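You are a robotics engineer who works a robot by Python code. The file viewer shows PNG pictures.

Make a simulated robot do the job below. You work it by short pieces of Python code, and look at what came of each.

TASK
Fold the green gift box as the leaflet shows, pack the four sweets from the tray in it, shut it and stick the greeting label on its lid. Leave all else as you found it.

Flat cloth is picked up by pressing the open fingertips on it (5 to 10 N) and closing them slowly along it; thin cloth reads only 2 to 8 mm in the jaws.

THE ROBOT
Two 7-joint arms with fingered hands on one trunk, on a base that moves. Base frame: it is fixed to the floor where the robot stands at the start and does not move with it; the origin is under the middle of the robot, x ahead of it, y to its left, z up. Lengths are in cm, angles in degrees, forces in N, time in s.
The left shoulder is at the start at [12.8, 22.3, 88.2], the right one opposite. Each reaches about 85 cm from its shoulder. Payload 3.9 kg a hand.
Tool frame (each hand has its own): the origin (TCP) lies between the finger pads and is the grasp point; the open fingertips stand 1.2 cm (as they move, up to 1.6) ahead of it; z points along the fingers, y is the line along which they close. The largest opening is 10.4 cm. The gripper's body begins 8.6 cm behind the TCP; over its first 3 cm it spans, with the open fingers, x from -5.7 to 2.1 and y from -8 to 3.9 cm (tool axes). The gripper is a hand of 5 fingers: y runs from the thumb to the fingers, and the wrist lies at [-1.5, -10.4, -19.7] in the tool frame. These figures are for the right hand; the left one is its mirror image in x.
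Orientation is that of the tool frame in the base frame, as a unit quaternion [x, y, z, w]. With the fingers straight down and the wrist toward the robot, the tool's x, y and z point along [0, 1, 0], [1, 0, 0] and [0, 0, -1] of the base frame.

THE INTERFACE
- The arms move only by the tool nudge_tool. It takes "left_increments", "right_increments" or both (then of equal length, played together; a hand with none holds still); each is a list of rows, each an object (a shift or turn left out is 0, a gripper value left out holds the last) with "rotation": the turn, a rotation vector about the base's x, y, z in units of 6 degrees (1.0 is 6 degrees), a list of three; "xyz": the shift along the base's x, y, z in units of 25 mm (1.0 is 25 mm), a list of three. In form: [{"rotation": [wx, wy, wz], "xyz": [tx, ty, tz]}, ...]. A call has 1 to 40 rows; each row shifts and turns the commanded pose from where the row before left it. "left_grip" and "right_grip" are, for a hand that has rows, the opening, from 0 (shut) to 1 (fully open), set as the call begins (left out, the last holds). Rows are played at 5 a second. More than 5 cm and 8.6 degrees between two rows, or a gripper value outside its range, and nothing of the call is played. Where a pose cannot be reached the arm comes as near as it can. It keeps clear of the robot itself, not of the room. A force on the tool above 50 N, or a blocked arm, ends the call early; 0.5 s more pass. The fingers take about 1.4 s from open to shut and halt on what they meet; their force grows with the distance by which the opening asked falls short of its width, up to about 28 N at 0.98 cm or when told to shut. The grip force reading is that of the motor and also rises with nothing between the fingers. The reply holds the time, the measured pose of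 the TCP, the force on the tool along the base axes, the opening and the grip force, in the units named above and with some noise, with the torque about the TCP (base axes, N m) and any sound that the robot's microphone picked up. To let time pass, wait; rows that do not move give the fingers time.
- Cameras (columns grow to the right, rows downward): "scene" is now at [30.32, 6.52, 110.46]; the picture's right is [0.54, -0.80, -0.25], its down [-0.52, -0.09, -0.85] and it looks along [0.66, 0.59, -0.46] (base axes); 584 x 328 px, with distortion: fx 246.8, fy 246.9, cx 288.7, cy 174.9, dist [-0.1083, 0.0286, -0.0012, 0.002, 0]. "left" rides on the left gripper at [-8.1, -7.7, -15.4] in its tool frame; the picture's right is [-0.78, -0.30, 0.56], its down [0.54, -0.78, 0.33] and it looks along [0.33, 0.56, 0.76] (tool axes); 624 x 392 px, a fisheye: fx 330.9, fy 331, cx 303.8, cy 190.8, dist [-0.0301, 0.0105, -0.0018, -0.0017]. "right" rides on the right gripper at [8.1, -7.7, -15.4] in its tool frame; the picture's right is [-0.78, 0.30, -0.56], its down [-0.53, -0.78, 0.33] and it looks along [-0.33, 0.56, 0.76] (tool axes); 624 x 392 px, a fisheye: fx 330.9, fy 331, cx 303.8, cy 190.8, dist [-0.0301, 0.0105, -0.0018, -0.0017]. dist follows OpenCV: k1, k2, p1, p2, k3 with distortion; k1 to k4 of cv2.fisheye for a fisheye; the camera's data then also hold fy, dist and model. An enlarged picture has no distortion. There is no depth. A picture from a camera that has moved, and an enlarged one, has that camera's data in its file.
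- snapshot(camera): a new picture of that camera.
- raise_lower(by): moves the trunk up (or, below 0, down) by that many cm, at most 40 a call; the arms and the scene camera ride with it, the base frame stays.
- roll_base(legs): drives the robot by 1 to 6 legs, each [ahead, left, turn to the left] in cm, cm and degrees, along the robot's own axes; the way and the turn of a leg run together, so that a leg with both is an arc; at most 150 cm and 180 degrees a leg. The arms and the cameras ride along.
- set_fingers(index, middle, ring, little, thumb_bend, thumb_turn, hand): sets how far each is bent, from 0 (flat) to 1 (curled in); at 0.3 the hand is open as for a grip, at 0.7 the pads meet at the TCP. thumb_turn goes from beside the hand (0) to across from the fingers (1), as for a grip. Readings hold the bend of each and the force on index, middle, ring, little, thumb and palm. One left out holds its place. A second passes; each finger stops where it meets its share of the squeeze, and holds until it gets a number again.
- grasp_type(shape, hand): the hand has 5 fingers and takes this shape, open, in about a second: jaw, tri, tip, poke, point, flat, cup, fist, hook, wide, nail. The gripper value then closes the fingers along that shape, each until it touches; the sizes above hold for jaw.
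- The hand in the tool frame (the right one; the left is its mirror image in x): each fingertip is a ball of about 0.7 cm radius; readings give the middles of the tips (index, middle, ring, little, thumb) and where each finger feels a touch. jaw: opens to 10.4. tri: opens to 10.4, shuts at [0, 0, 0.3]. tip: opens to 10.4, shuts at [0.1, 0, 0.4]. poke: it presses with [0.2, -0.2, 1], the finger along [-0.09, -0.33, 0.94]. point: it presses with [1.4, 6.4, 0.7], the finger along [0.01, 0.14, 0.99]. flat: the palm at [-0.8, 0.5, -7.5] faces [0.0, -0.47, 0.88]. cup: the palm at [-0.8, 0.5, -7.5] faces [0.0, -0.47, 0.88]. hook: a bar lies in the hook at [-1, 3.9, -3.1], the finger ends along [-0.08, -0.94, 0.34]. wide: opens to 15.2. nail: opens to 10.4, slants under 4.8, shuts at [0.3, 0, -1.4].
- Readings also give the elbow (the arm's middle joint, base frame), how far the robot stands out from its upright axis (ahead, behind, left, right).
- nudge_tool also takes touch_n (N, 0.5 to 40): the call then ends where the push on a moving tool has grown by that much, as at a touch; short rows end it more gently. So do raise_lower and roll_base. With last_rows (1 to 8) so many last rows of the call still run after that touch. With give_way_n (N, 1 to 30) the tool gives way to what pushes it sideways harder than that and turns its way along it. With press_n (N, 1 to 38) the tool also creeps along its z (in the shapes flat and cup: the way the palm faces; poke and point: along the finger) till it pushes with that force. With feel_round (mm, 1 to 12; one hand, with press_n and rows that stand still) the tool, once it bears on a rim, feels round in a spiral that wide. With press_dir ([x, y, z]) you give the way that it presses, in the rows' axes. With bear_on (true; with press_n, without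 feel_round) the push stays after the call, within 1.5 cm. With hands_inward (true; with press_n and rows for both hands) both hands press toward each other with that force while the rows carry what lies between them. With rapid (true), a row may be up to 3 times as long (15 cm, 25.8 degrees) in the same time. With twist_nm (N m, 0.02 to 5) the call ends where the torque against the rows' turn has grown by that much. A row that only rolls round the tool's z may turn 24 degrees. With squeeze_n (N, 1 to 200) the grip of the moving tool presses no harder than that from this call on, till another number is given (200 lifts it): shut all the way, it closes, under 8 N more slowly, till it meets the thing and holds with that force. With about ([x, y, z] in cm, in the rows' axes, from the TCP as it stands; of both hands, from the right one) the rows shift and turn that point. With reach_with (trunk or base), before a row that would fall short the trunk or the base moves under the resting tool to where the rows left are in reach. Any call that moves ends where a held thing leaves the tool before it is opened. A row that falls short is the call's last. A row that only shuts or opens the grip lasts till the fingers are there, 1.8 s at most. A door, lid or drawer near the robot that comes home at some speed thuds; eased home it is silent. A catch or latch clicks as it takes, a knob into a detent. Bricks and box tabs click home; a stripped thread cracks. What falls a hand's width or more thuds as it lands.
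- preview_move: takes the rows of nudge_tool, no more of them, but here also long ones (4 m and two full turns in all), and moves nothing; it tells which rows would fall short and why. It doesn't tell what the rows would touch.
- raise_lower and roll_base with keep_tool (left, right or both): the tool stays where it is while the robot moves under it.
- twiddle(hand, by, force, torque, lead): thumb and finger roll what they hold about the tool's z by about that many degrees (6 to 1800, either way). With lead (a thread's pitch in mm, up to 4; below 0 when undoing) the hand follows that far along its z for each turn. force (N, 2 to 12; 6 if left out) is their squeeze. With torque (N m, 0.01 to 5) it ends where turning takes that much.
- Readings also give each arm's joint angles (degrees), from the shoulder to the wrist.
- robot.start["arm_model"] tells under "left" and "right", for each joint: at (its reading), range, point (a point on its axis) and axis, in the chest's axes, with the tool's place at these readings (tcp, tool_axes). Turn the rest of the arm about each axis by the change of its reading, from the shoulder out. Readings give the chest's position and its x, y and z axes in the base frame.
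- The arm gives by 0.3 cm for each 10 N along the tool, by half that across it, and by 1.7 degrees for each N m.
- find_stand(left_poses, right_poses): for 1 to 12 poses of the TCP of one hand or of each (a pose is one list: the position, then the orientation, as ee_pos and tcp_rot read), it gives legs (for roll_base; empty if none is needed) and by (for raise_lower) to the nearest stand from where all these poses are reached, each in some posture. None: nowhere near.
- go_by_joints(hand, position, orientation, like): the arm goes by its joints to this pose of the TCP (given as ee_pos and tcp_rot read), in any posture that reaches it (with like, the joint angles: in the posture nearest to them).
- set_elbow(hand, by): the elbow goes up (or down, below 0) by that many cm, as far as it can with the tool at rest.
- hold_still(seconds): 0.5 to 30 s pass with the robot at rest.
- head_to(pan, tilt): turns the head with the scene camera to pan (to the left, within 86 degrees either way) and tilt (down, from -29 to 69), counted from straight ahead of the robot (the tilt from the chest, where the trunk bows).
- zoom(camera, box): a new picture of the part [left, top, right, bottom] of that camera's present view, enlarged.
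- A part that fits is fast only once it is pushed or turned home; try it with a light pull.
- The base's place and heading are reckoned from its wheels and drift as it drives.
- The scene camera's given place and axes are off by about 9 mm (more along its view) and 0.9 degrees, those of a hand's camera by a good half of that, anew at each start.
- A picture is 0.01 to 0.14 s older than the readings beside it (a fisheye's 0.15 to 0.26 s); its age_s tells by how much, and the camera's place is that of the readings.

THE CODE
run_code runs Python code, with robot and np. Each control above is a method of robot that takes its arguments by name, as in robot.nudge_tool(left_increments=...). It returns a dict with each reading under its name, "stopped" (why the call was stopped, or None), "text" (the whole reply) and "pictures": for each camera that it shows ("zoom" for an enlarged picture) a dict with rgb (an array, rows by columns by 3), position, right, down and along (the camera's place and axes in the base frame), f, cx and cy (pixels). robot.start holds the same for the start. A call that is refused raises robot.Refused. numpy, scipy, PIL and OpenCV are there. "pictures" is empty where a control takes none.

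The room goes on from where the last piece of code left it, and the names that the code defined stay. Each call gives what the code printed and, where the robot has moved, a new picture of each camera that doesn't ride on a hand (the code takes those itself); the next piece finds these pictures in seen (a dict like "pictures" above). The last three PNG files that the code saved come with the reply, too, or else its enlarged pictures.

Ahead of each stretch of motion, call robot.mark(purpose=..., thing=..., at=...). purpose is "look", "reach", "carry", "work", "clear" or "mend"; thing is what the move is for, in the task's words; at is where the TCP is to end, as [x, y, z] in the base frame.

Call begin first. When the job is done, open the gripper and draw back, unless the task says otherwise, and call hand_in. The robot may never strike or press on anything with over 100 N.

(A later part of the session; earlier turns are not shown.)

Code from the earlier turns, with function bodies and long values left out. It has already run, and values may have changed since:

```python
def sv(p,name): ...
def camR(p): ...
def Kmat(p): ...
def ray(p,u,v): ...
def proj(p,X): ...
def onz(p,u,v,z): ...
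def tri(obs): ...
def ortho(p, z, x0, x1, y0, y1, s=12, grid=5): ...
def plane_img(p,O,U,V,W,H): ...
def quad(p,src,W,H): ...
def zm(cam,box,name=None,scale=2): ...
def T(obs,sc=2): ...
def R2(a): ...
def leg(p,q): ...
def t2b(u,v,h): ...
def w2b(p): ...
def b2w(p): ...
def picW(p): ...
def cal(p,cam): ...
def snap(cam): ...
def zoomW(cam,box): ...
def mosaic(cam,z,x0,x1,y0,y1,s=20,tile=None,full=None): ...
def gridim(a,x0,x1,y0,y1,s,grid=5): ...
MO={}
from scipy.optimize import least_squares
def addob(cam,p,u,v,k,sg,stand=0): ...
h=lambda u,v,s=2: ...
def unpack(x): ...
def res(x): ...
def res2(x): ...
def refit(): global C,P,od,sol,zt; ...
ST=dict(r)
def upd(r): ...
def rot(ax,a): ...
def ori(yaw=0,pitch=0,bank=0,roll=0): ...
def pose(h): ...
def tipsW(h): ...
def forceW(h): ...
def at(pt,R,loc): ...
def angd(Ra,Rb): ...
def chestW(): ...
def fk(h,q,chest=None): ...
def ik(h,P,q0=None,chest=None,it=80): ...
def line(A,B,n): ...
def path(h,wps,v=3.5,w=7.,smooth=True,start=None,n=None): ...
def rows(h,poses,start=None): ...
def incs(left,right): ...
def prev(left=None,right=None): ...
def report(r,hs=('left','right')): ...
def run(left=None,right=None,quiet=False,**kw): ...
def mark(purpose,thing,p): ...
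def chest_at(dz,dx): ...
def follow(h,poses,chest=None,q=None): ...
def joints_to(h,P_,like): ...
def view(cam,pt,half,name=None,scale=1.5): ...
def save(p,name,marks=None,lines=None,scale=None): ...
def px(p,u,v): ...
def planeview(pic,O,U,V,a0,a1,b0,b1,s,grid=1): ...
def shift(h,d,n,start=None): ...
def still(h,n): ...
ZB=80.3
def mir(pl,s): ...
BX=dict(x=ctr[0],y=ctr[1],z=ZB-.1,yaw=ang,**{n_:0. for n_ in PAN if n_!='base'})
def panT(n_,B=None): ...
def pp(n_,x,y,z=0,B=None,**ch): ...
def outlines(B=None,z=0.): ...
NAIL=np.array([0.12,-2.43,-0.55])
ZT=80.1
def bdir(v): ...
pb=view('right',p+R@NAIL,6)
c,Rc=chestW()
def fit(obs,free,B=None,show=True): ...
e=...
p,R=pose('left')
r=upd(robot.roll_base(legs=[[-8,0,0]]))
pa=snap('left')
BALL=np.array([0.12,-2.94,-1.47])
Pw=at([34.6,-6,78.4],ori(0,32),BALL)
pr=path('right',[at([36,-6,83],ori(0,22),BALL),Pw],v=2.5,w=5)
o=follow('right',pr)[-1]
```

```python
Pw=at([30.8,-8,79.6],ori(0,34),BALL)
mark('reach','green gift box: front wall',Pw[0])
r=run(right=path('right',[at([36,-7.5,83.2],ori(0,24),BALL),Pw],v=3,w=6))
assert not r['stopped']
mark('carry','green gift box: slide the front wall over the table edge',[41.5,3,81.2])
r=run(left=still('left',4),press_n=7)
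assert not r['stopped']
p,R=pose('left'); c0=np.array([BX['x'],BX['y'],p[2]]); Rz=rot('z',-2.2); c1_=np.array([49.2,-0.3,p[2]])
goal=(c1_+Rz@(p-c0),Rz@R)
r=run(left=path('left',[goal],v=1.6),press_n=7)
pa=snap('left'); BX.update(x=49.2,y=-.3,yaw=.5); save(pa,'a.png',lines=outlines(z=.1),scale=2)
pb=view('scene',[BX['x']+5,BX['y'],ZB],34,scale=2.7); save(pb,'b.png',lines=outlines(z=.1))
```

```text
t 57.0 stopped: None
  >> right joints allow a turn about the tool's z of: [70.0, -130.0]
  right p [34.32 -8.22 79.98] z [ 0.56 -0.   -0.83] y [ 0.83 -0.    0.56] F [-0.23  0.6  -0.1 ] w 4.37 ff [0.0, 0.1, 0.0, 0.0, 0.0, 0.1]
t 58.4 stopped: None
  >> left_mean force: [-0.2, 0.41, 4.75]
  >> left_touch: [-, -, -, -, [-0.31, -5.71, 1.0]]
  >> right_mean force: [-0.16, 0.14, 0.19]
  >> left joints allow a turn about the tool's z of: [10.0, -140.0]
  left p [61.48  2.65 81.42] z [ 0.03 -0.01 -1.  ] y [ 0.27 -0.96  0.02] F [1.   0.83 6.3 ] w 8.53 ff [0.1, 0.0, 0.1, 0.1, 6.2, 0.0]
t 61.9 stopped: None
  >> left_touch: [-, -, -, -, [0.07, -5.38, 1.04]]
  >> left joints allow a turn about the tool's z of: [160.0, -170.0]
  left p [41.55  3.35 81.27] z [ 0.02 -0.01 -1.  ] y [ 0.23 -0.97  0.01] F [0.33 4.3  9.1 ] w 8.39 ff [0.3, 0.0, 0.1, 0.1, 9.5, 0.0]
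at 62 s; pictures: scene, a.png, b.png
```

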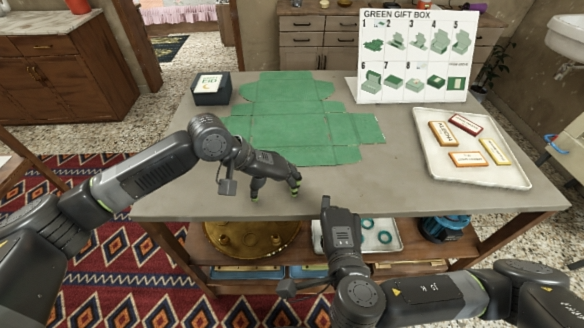

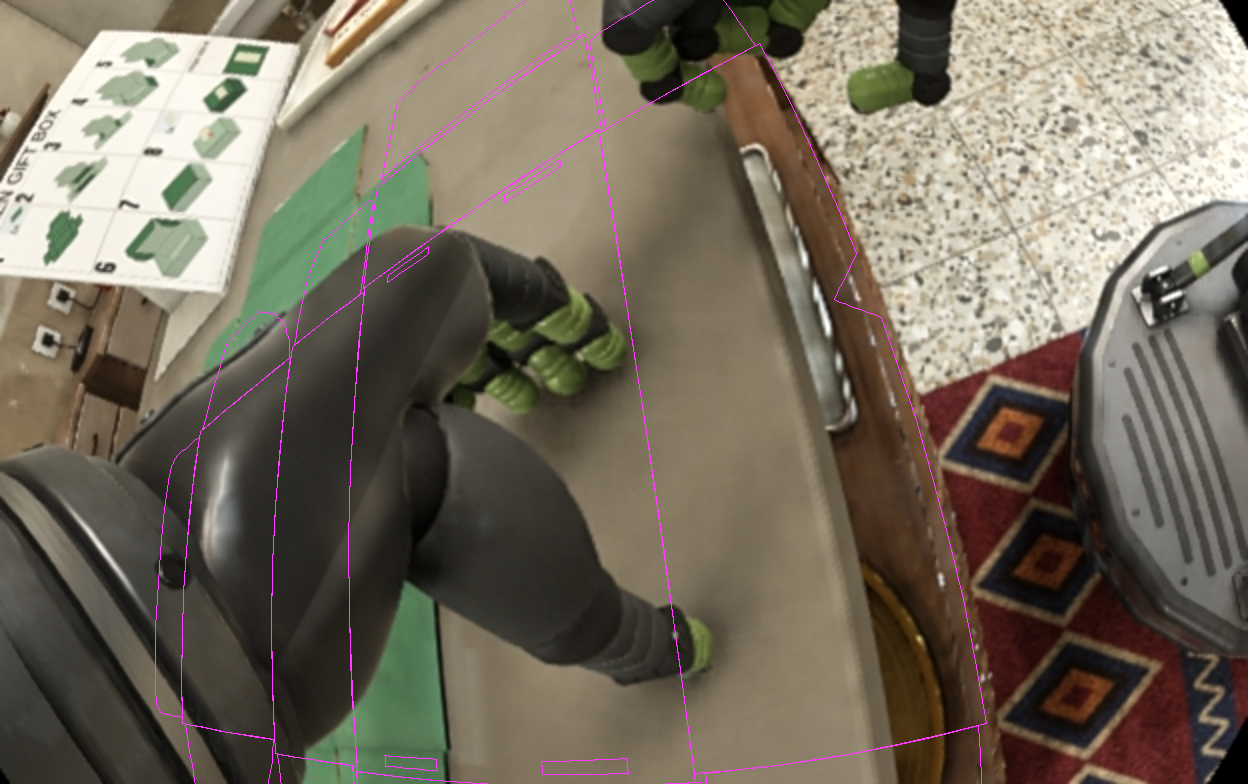

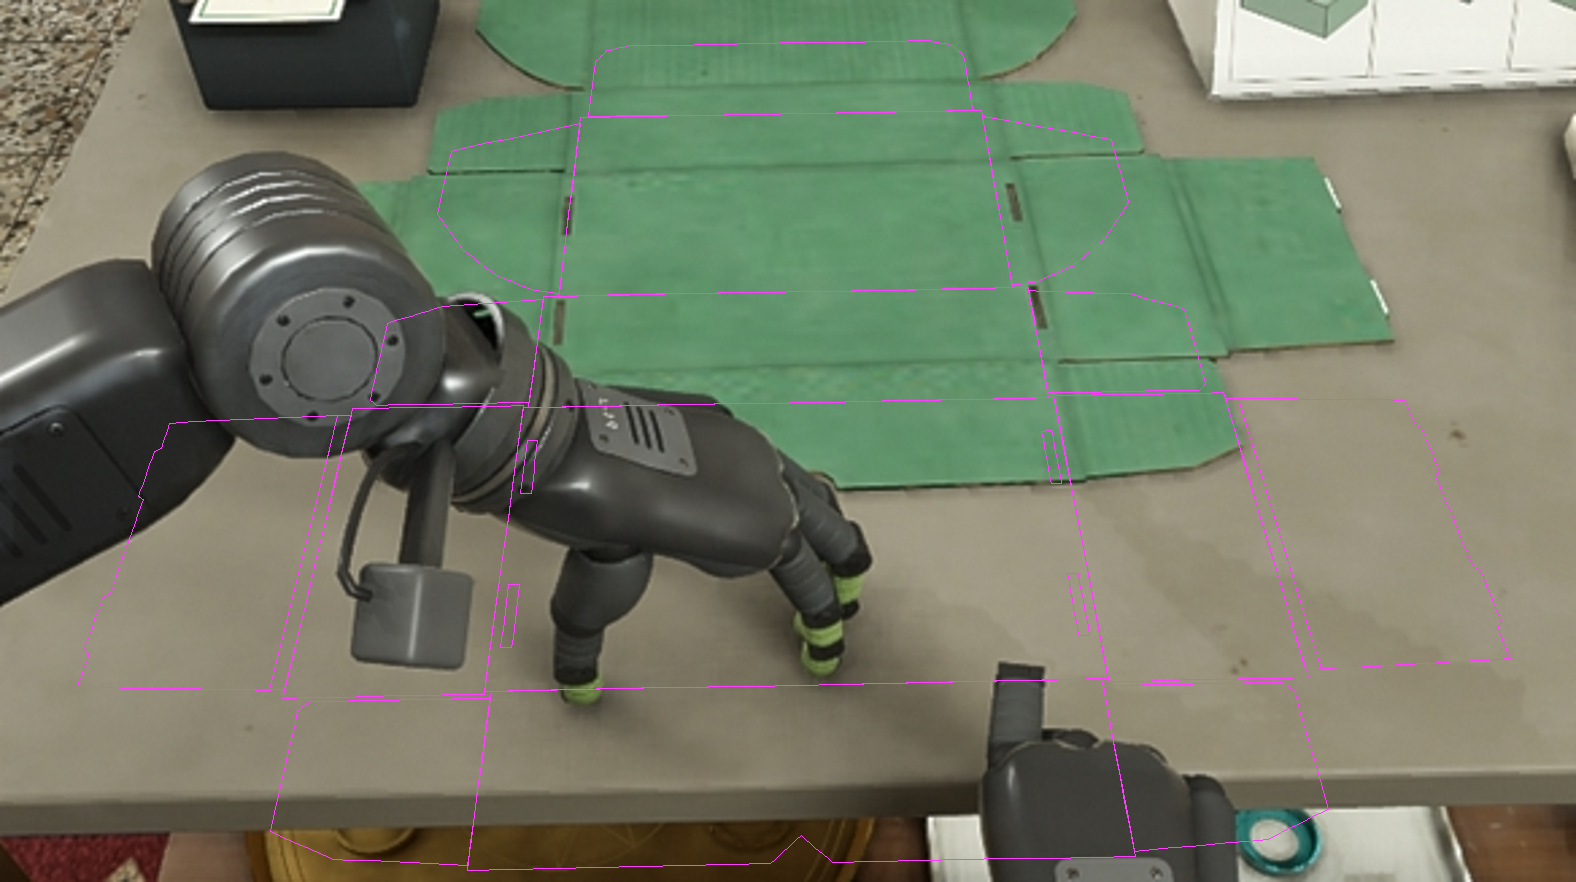

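```python
BX.update(x=69.4,y=-.33,yaw=2.67)
fit([(px(pb,567,216),'base',4.15,11.52,.1),(px(pb,559,321),'base',-4.15,11.52,.1),(px(pb,1014,202),'base',4.15,-11.52,.1),(px(pb,1037,306),'base',-4.15,-11.52,.1),(px(pb,1392,339),'inR',-7.3,-28.1,.1)],['x','y','yaw'])
mark('mend','green gift box: take hold with the pads',[60.3,0.5,80])
r=run(left=path('left',[(np.array([44,3,84.]),ori(-78)),(np.array([60.3,0.5,83.]),ori(-80))]))
r=upd(robot.grasp_type(shape='wide',hand='left')); print(ST['left_fingertips'],ST['left_gripper_width'],tipsW('left'))
pb=view('scene',pose('left')[0]+[0,0,4],16,scale=2.5); save(pb,'b.png',tipsW('left'))
```

```text
{'x': 67.45, 'y': -0.62, 'yaw': 1.73} res [0.11 0.05 0.1  0.08 0.05]
t 62.8 stopped: stopped in row 3 (left hand): the held thing left the tool; the commanded pose is now the measured one
  >> left joints allow a turn about the tool's z of: [160.0, -170.0]
  >> stopped in row 3 (left hand): the held thing left the tool; the commanded pose is now the measured one
  left p [41.99  3.25 82.11] z [ 0.01 -0.01 -1.  ] y [ 0.22 -0.98  0.01] F [-1.04  0.02 -0.4 ] w 8.25 ff [0.0, 0.0, 0.0, 0.0, 0.0, 0.1]
[[-0.65, 8.13, -1.36], [1.07, 8.02, -1.06], [2.82, 7.82, -1.31], [4.54, 7.53, -3.41], [0.2, -8.29, -1.37]] 15.0 [[43.32 -4.83 83.54]
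 [44.98 -4.35 83.25]
 [46.64 -3.77 83.51]
 [48.23 -3.09 85.62]
 [40.54 11.37 83.43]]
at 64 s; pictures: scene, b.png
```

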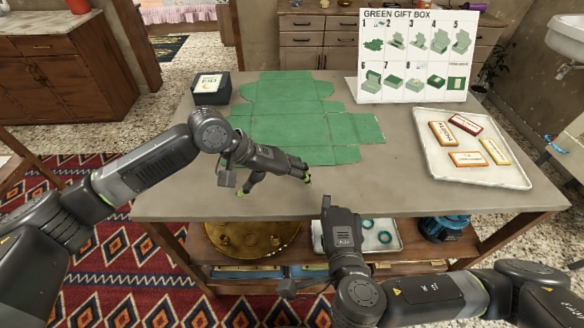

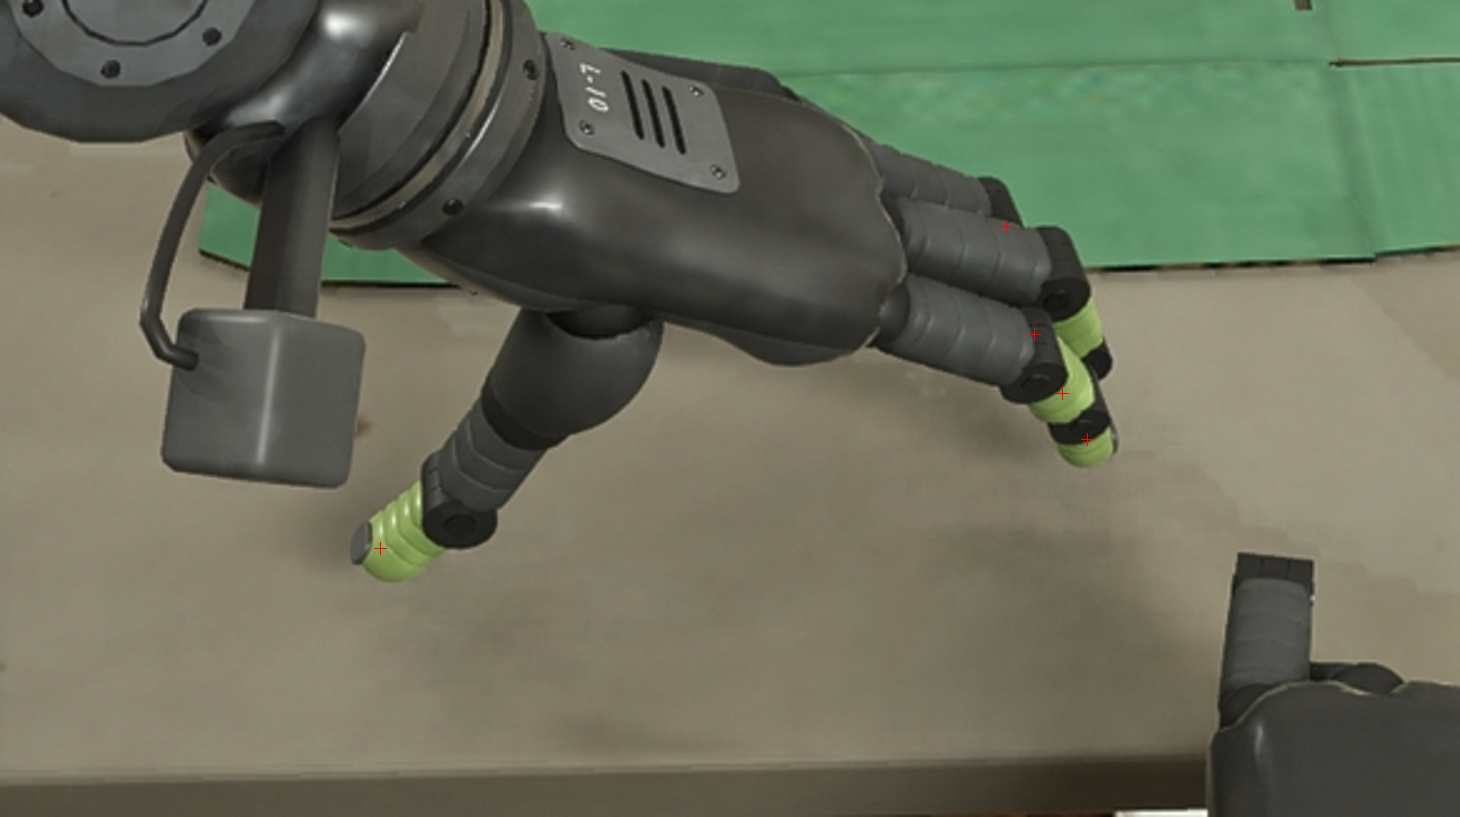

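```python
import re
_run=run
def run(left=None,right=None,quiet=False,resume=True,**kw):
    for tries in range(3):
        n=max(len(left or []),len(right or []))
        if n>40:
            m=int(np.ceil(n/np.ceil(n/40))); cut=lambda P,a,b:(list(P)+[P[-1]]*(n-len(P)))[a:b] if P else None
            for i in range(0,n,m):
                r=run(cut(left,i,i+m),cut(right,i,i+m),quiet or i+m<n,resume,**kw)
                if r['stopped']: print('STOP',r['stopped']); break
            return r
        inc,n=incs(left,right); r=upd(robot.nudge_tool(**inc,**kw))
        if resume and r['stopped'] and 'held thing left' in r['stopped']:
            k=int(re.search(r'row (\d+)',r['stopped']).group(1)); print('(contact ended in row %d; going on)'%k)
            def rest(h,P):
                if not P: return None
                P=list(P)+[P[-1]]*(n-len(P)); c=pose(h); j=int(np.argmin([np.linalg.norm(x[0]-c[0])+angd(x[1],c[1])/3 for x in P[:k+1]])); return j,P
            a,b=rest('left',left),rest('right',right); j=min(x[0] for x in(a,b) if x)
            def mk(h,x):
                if not x: return None
                Q=x[1][min(x[0]+1,n-1):]; c=pose(h); m=int(np.ceil(max(np.linalg.norm(Q[0][0]-c[0])/4.5,angd(Q[0][1],c[1])/8,.01))); return line(c,Q[0],m)+Q[1:]
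            left,right=mk('left',a),mk('right',b); continue
        break
    if not quiet or r['stopped']: report(r,[h for h,P in(('left',left),('right',right)) if P])
    return r
Pl=(np.array([60.0,0.0,80.5]),ori(-80,1))
r=run(left=path('left',[(np.array([57.5,.5,83.]),ori(-80,1)),Pl],v=3),quiet=True)
r=run(left=shift('left',[0,0,-.5],2)+[(Pl[0]+[0,0,-.5],Pl[1])]*2,press_n=7)
assert not r['stopped']
mark('carry','green gift box: slide the front wall over the table edge',[41.8,0.3,80])
r=run(left=shift('left',[-6,0,0],5),press_n=7)
pb=view('scene',[BX['x']+2,BX['y'],ZB],34,scale=2.7); save(pb,'b.png',lines=outlines(dict(BX,x=BX['x']-6),z=.1))
```

```text
t 68.3 stopped: None
  >> left_touch: [-, [0.72, 8.79, -0.75], -, -, [0.09, -8.44, -0.98]]
  >> left joints allow a turn about the tool's z of: [0.0, -140.0]
  left p [59.98 -0.09 79.51] z [ 0.01 -0.01 -1.  ] y [ 0.18 -0.98  0.02] F [1.06 1.02 5.7 ] w 15.21 ff [0.1, 1.3, 0.1, 0.0, 4.4, 0.1]
t 69.9 stopped: None
  >> left_touch: [-, [1.05, 8.78, -0.73], -, -, [0.02, -8.41, -0.94]]
  >> left joints allow a turn about the tool's z of: [40.0, -170.0]
  left p [54.39 -0.14 79.46] z [-0.   -0.02 -1.  ] y [ 0.17 -0.99  0.02] F [2.65 0.41 8.9 ] w 15.21 ff [0.1, 4.1, 0.0, 0.0, 5.0, 0.0]
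at 70 s; pictures: scene, b.png
```

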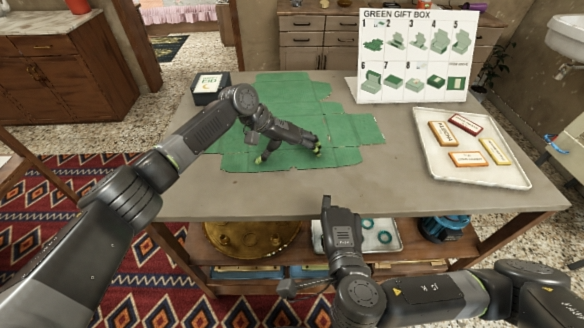

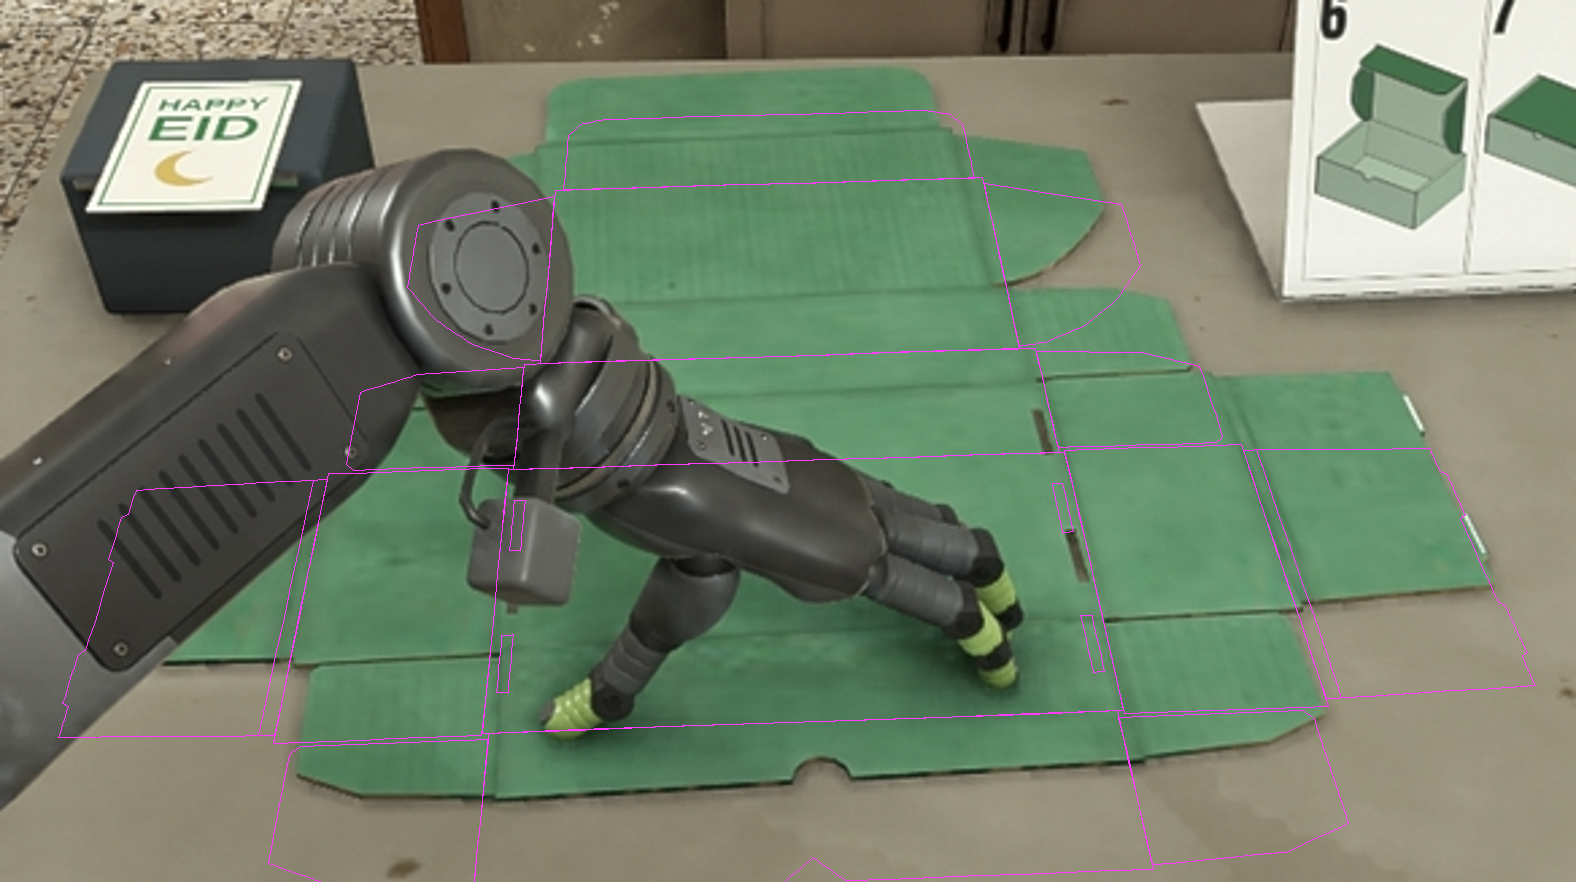

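```python
fit([(px(pb,1043,431),'base',4.15,-11.52,.1),(px(pb,1077,556),'base',-4.15,-11.52,.1),(px(pb,495,796),'front',-15.6,11.9,.1),(px(pb,1143,760),'front',-15.6,-11.9,.1),(px(pb,1389,373),'inR',7.3,-28.1,.1)],['x','y','yaw'])
MIDW=np.array([1.07,8.1,-1.06]); IDXO=np.array([-0.04,5.84,0.21])
eL=pp('inL',7.45,24); eR=pp('inR',7.45,-24.2); print(eL,eR)
PL=at([eL[0]+1.6,eL[1],ZT+1.2],ori(-10,-6),MIDW); PR=at([eR[0]+1.6,eR[1],ZT+1.2],ori(10,-5),IDXO)
up=lambda P_,d:(P_[0]+np.array(d,float),P_[1])
pl=path('left',[(pose('left')[0]+[1,2,3],ori(-72,0)),up(PL,[-1,-1,3]),PL],n=22); pr=path('right',[(np.array([40,-13,86.]),ori(3,25)),up(PR,[-2,0,3]),PR],n=22)
print(len(pl),len(pr)); rr=prev(left=pl,right=pr)
```

```text
{'x': 66.32, 'y': -0.48, 'yaw': 3.47} res [0.05 0.03 0.05 0.07 0.08]
[72.33 24.06 80.2 ] [ 75.27 -24.32  80.2 ]
22 22
PREVIEW every row is in reach
left fingertips at the last pose, as now bent (base frame): [[61.1, 26.9, 81.1], [59.3, 26.7, 81.1], [57.7, 26.4, 81.3], [55.9, 25.9, 83.5], [62.7, 10.4, 83.1]]
right fingertips at the last pose, as now bent (base frame): [[105.9, 41.8, 83.1], [108.1, 39.6, 86.7], [109.7, 40.1, 87.5], [110.7, 40.6, 88.2], [108.6, 36.6, 83.7]]
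at 70 s; pictures: scene
```

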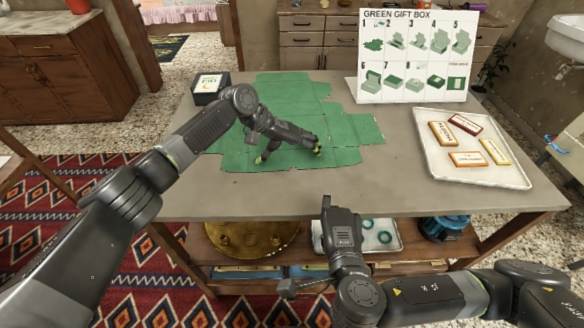

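```python
mark('reach','green gift box: far edges of the side flaps',PR[0])
r=run(left=pl,right=pr,right_grip=1.0,left_grip=1.0)
assert not r['stopped']
r=run(left=shift('left',[0,0,-.55],1)*3,right=shift('right',[0,0,-.55],1)*3,press_n=3,press_dir=[0,0,-1])
assert not r['stopped']
print(tipsW('left')[:3],tipsW('right')[0])
Bt=dict(BX,x=49.2,y=-.5,yaw=.5); gL=pp('inL',7.45,24,B=Bt); gR=pp('inR',7.45,-24.2,B=Bt)
dL=np.r_[gL[0]+.5-tipsW('left')[1][0],gL[1]-eL[1],0]; dR=np.r_[gR[0]+.5-tipsW('right')[0][0],gR[1]-eR[1],0]; print(dL,dR)
mark('carry','green gift box: slide the front wall over the table edge',pose('right')[0]+dR)
f=.3
r=run(left=shift('left',dL*f,6),right=shift('right',dR*f,6),press_n=3,press_dir=[0,0,-1])
pb=view('scene',[BX['x']-2,BX['y'],ZB],34,scale=2.7); save(pb,'b.png',lines=outlines(dict(BX,x=BX['x']-4.3),z=.1))
```

```text
t 75.9 stopped: stopped in row 22 (right hand): the force on the tool passed its limit at 54 N (the readings are from after the stop); the commanded pose is now the measured one
  >> right_touch: [[0.29, 6.81, 0.32], -, -, -, -]
  >> left joints allow a turn about the tool's z of: [40.0, -80.0]
  >> right joints allow a turn about the tool's z of: [50.0, -10.0]
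  >> stops so far: 1, the hardest at 54 N
  >> stopped in row 22 (right hand): the force on the tool passed its limit at 54 N (the readings are from after the stop); the commanded pose is now the measured one
  left p [65.33 24.64 81.1 ] z [-0.1   0.01 -0.99] y [ 0.98 -0.17 -0.1 ] F [ 0.01 -0.63  0.2 ] w 15.21 ff [0.1, 0.0, 0.0, 0.0, 0.1, 0.1]
  right p [ 68.82 -28.52  80.81] z [-0.08  0.02 -1.  ] y [ 0.99  0.07 -0.08] F [ 1.37  2.29 10.6 ] w 9.77 ff [10.6, 0.1, 0.0, 0.0, 0.0, 0.1]
Traceback (most recent call last):
  File "code38", line 4, in <module>
    assert not r['stopped']
           ^^^^^^^^^^^^^^^^
AssertionError
at 76 s; hardest force stop 54 N; pictures: scene
```

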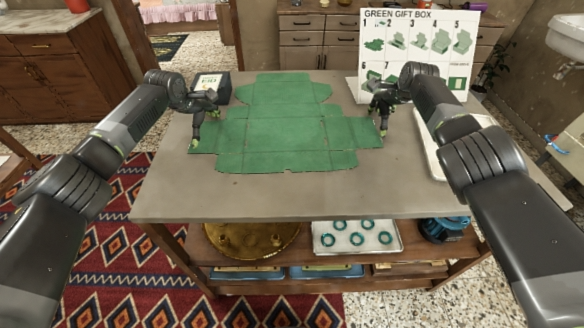

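```python
print(ST['right_joint angles'],ST['left_joint angles'],chestW()[0],b2w(ST['right_elbow']),b2w(ST['left_elbow']),PR[0],PL[0])
print(tipsW('right')[[0,4]],tipsW('left'))
pa=snap('left'); save(pa,'a.png',lines=outlines(z=.1),scale=2)
pb=snap('right'); save(pb,'b.png',lines=outlines(z=.1),scale=2)
pc=view('scene',[BX['x']+2,BX['y']-10,ZB],44,scale=2.7); save(pc,'c.png',lines=outlines(z=.1))
```

```text
[82.1, 12.8, -38.3, 16.4, 45.6, -57.1, -7.7] [78.2, 24.7, -61.4, 45.2, 61.1, -61.8, 6.6] [ -5.78  -0.05 109.57] [ 32.07 -28.5  102.55] [29.79 34.38 99.92] [ 71.15 -25.28  82.02] [65.7  24.43 81.09]
[[ 75.47 -27.8   80.43]
 [ 63.02 -28.85  81.04]] [[73.51 22.56 81.67]
 [73.82 24.19 81.56]
 [74.12 25.88 81.78]
 [74.14 27.79 84.01]
 [57.26 26.13 83.45]]
at 76 s; pictures: a.png, b.png, c.png
```

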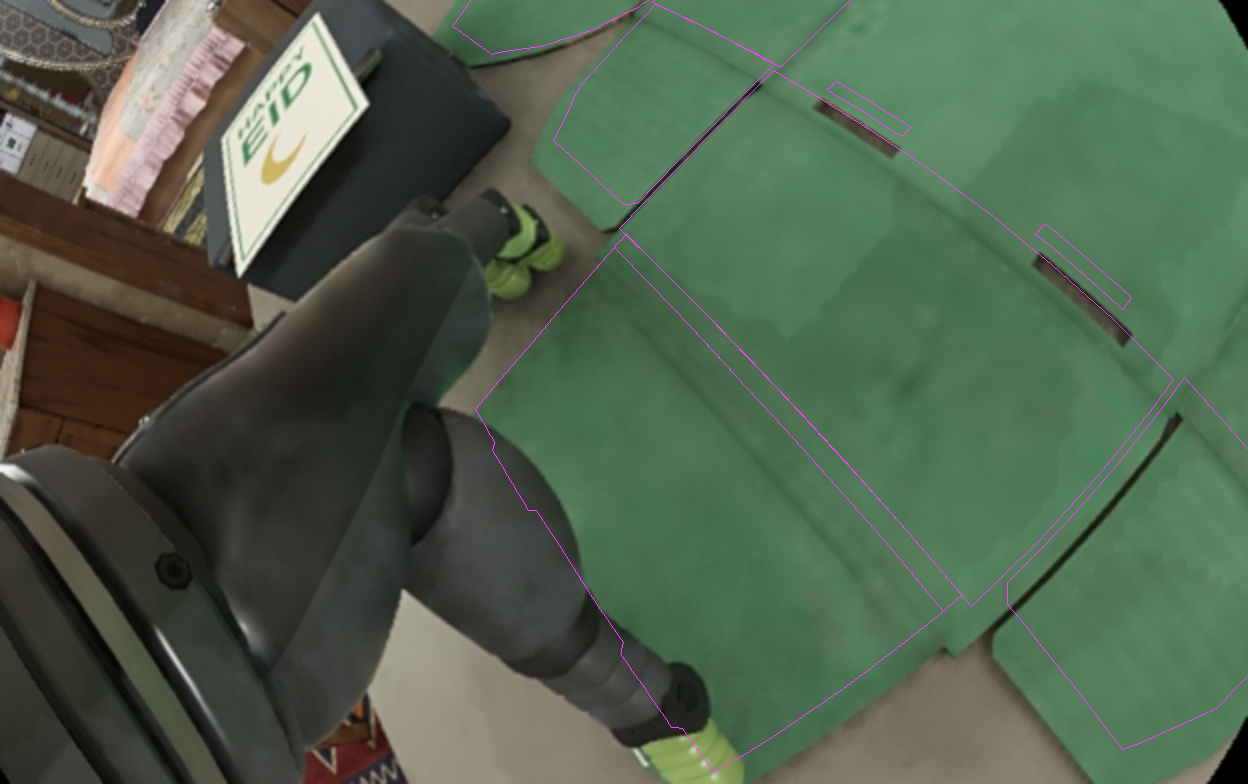

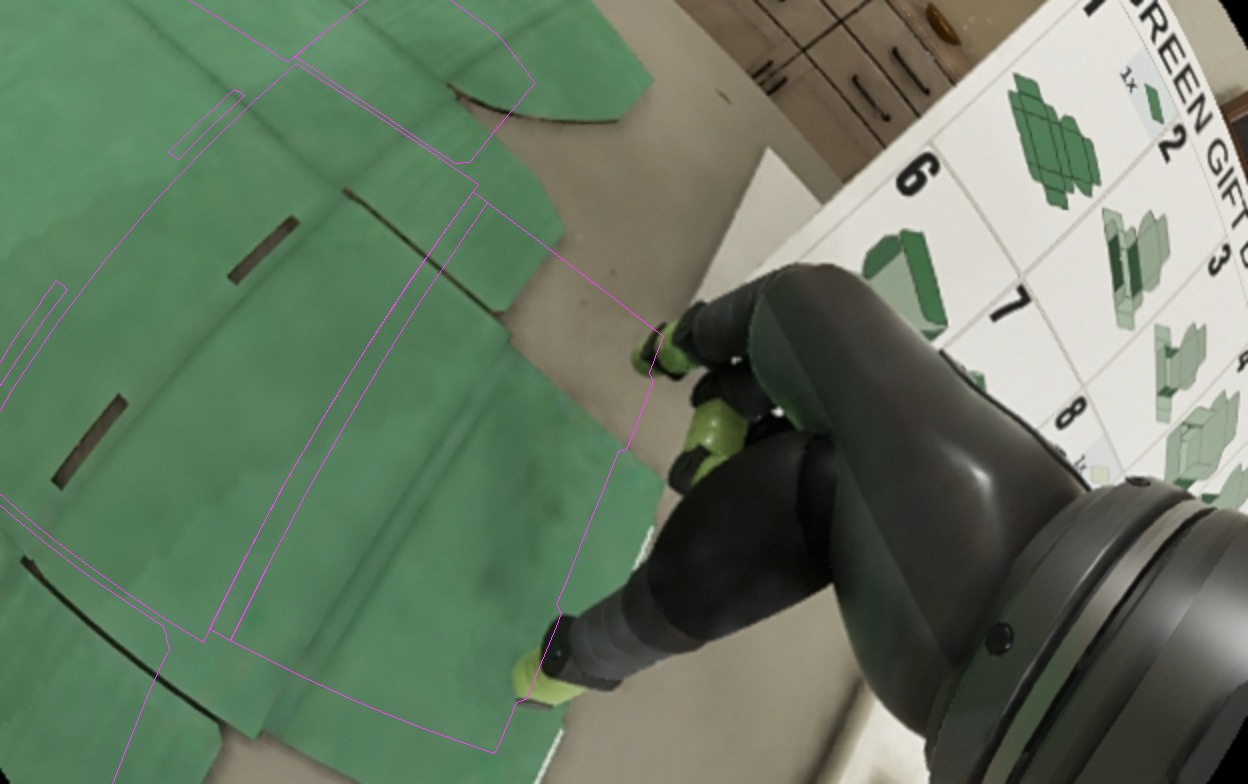

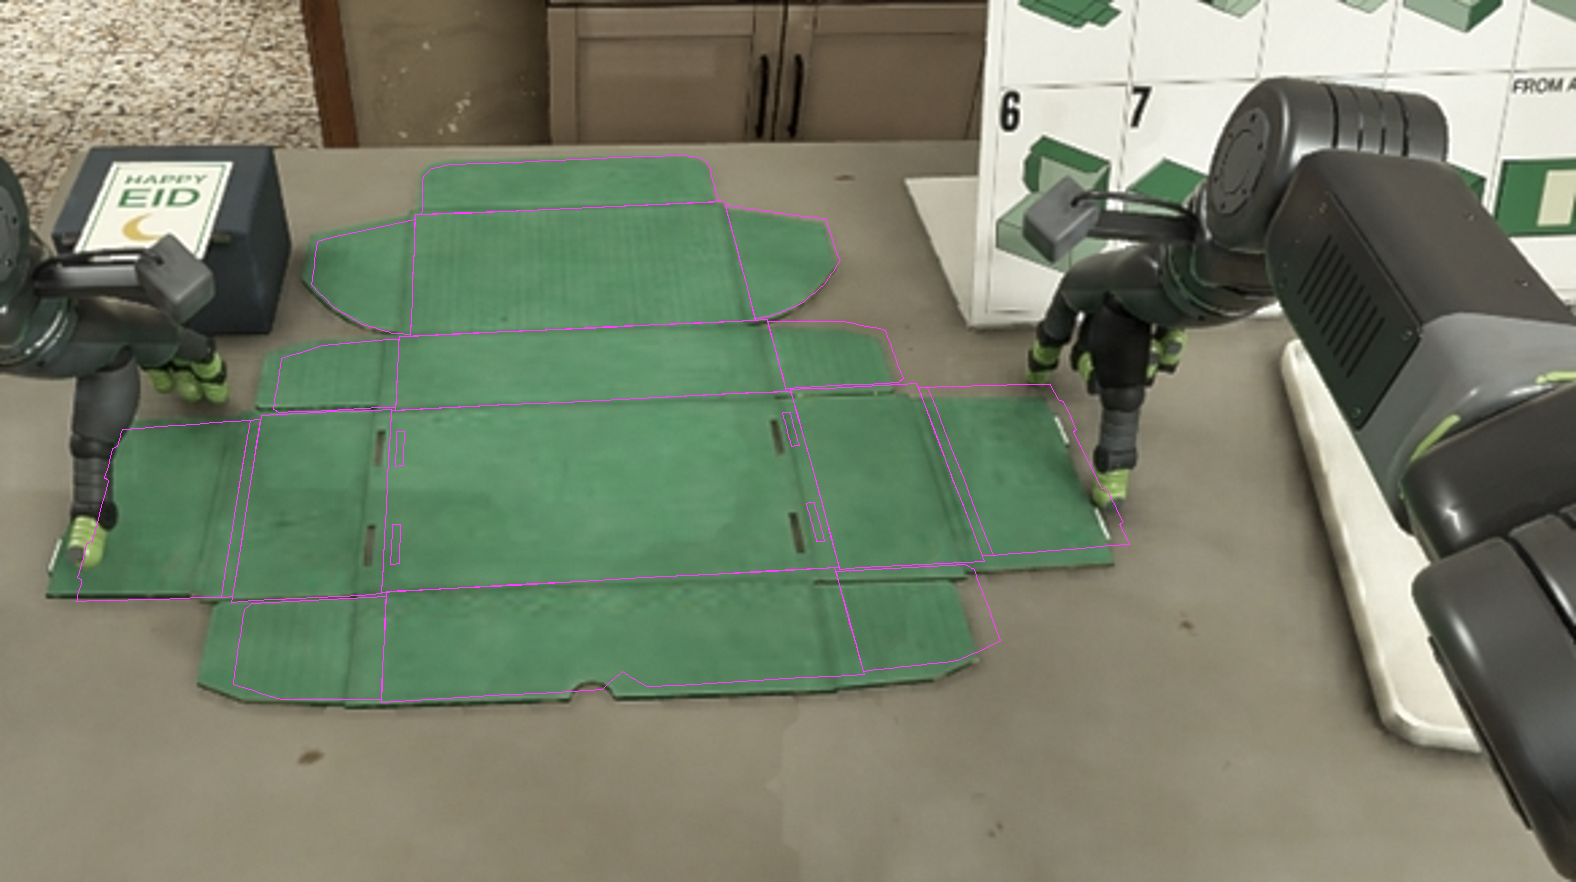

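```python
fit([(px(pc,777,437),'base',4.15,-11.52,.1),(px(pc,796,532),'base',-4.15,-11.52,.1),(px(pc,380,447),'base',4.15,11.52,.1),(px(pc,370,544),'base',-4.15,11.52,.1),(px(pc,1113,562),'inR',-7.3,-28.1,.1),(px(pc,47,594),'inL',-7.3,28.1,.1)],['x','y','yaw'])
eL=pp('inL',7.45,24); eR=pp('inR',7.45,-24.5); print(eL,eR)
mark('mend','green gift box: far edges of the side flaps',[69.6,-24,81.5])
p,R=pose('right'); PR=at([eR[0]+1.3,eR[1],ZT+1.3],ori(4,-3),IDXO)
r=run(right=path('right',[(p+[0,0,1.1],R),PR],v=.9,w=2,smooth=False)+[PR],touch_n=12)
print(tipsW('right')[[0,4]],ST['right_joint angles'])
```

```text
{'x': 65.9, 'y': 0.7, 'yaw': 1.43} res [0.13 0.14 0.16 0.07 0.12 0.19]
[72.78 25.02 80.2 ] [ 74.   -23.74  80.2 ]
t 79.3 stopped: None
  >> right joints allow a turn about the tool's z of: [40.0, -20.0]
  >> stops so far: 1, the hardest at 54 N
  right p [ 69.36 -23.58  81.81] z [-0.07 -0.02 -1.  ] y [ 0.99  0.09 -0.08] F [ 0.32 -0.31 -0.4 ] w 9.67 ff [0.1, 0.0, 0.0, 0.0, 0.0, 0.0]
[[ 75.13 -23.15  81.08]
 [ 63.58 -24.01  82.04]] [81.7, 9.5, -40.5, 21.1, 41.3, -59.2, -1.1]
at 79 s; pictures: scene
```

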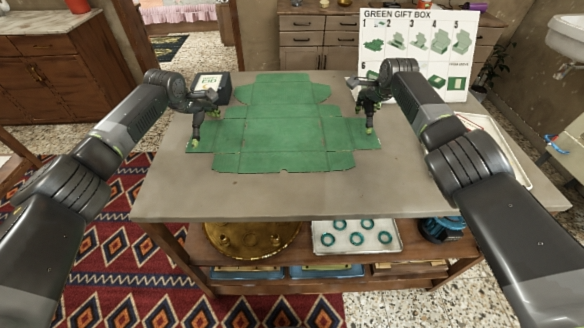

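```python
r=run(left=shift('left',[0.2,0,-.75],2)+[up(pose('left'),[.2,0,-.75])],right=shift('right',[0,0,-.3],2)+[up(pose('right'),[0,0,-.3])],press_n=3,press_dir=[0,0,-1])
assert not r['stopped']
print(tipsW('left')[:3],tipsW('right')[0])
Bt=dict(BX,x=49.2,y=.5,yaw=.5); gL=pp('inL',7.45,24,B=Bt); gR=pp('inR',7.45,-24.5,B=Bt)
dL=np.r_[gL[0]+.5-tipsW('left')[1][0],gL[1]-eL[1],0]; dR=np.r_[gR[0]+.5-tipsW('right')[0][0],gR[1]-eR[1],0]; print(dL,dR)
GL=up(pose('left'),dL);GR=up(pose('right'),dR)
mark('carry','green gift box: slide the front wall over the table edge',GR[0])
f=.3
r=run(left=shift('left',dL*f,8),right=shift('right',dR*f,8),press_n=3,press_dir=[0,0,-1])
pb=view('scene',[BX['x']-2,BX['y'],ZB],38,scale=2.7); save(pb,'b.png',lines=outlines(dict(BX,x=BX['x']-4.6),z=.1))
```

```text
t 80.7 stopped: None
  >> left_touch: [-, [1.18, 8.81, -0.72], -, -, -]
  >> right_touch: [[0.18, 5.87, 0.73], -, -, -, -]
  >> left joints allow a turn about the tool's z of: [30.0, -70.0]
  >> right joints allow a turn about the tool's z of: [40.0, -20.0]
  >> stops so far: 1, the hardest at 54 N
  left p [65.63 24.39 80.16] z [-0.08  0.01 -1.  ] y [ 0.98 -0.17 -0.08] F [-1.4  -1.75  5.3 ] w 15.21 ff [0.0, 4.9, 0.0, 0.1, 0.0, 0.0]
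  right p [ 69.4  -23.65  81.19] z [-0.07 -0.02 -1.  ] y [ 0.99  0.08 -0.07] F [-0.9   1.13  2.5 ] w 9.79 ff [3.4, 0.0, 0.0, 0.0, 0.1, 0.0]
[[73.8  22.3  80.87]
 [74.16 24.06 80.78]
 [74.41 25.63 80.98]] [ 75.18 -23.04  80.55]
[-17.18  -0.32   0.  ] [-17.77  -0.33   0.  ]
t 82.8 stopped: None
  >> left_touch: [[-0.65, 8.28, -0.77], [1.22, 8.52, -0.62], -, -, -]
  >> right_touch: [[0.12, 6.08, 0.75], -, -, -, -]
  >> left joints allow a turn about the tool's z of: [60.0, -100.0]
  >> right joints allow a turn about the tool's z of: [80.0, -50.0]
  >> stops so far: 1, the hardest at 54 N
  left p [60.46 24.5  80.15] z [-0.09  0.01 -1.  ] y [ 0.98 -0.17 -0.09] F [ 0.36 -1.17  4.1 ] w 15.21 ff [0.5, 3.6, 0.0, 0.0, 0.0, 0.0]
  right p [ 64.25 -23.63  81.37] z [-0.08 -0.02 -1.  ] y [ 0.99  0.09 -0.08] F [ 2.4  -0.04  4.4 ] w 9.05 ff [4.1, 0.0, 0.0, 0.1, 0.1, 0.0]
at 84 s; pictures: scene, b.png
```

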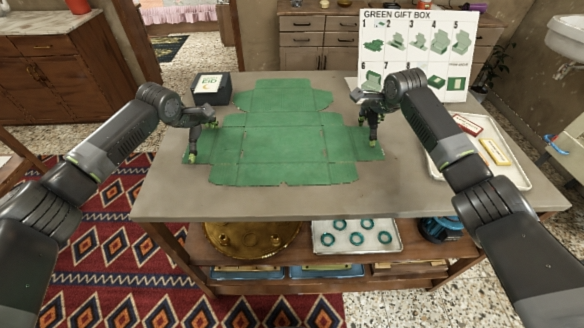

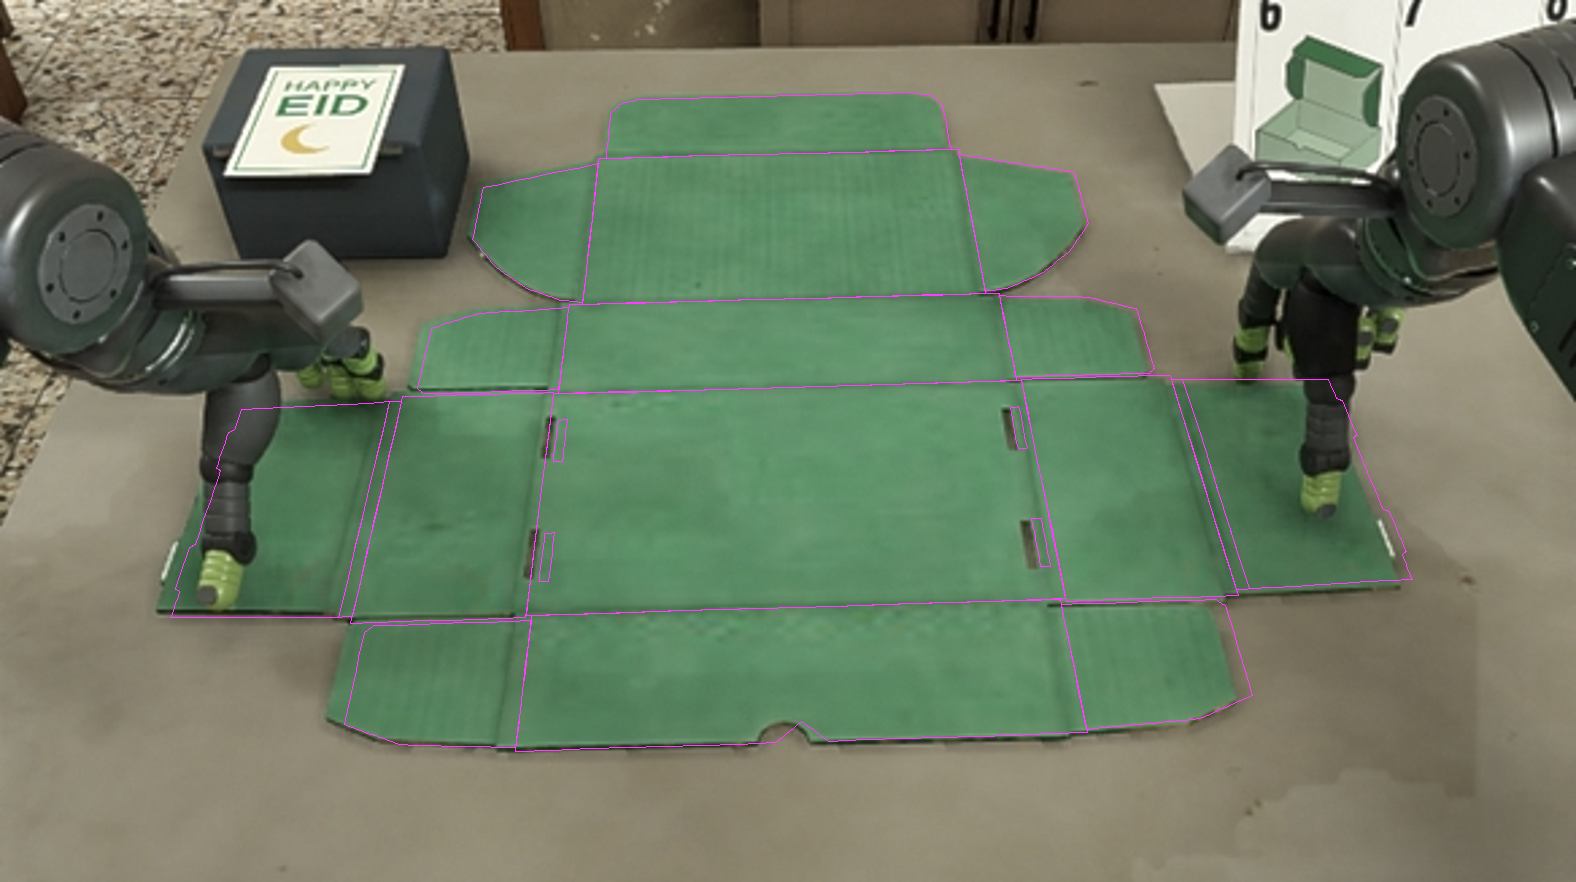

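```python
dL=np.r_[(GL[0]-pose('left')[0])[:2],0]+[0.1,0,0]; dR=np.r_[(GR[0]-pose('right')[0])[:2],0]+[.1,0,0]; print(dL,dR)
r=run(left=shift('left',dL,12),right=shift('right',dR,12),press_n=3,press_dir=[0,0,-1])
BX.update(x=49.2,y=1.,yaw=.5)
pb=view('scene',[BX['x']+4,BX['y'],ZB],38,scale=2.7); save(pb,'b.png',lines=outlines(z=.1))
```

```text
[-11.92  -0.43   0.  ] [-12.52  -0.35   0.  ]
t 89.0 stopped: None
  >> left_touch: [[-0.65, 8.28, -0.89], [1.26, 8.28, -0.8], -, -, -]
  >> right_touch: [[0.35, 5.28, 0.95], -, -, -, -]
  >> left joints allow a turn about the tool's z of: [180.0, -150.0]
  >> right joints allow a turn about the tool's z of: [150.0, -130.0]
  >> stops so far: 1, the hardest at 54 N
  left p [48.54 23.98 80.2 ] z [-0.09  0.01 -1.  ] y [ 0.98 -0.17 -0.09] F [0.4  0.61 4.2 ] w 15.21 ff [1.8, 2.5, 0.1, 0.0, 0.1, 0.0]
  right p [ 51.7  -24.14  81.5 ] z [-0.08 -0.02 -1.  ] y [ 0.99  0.09 -0.08] F [ 0.61 -0.4   2.9 ] w 8.97 ff [3.3, 0.0, 0.1, 0.2, 0.0, 0.0]
at 90 s; pictures: scene, b.png
```

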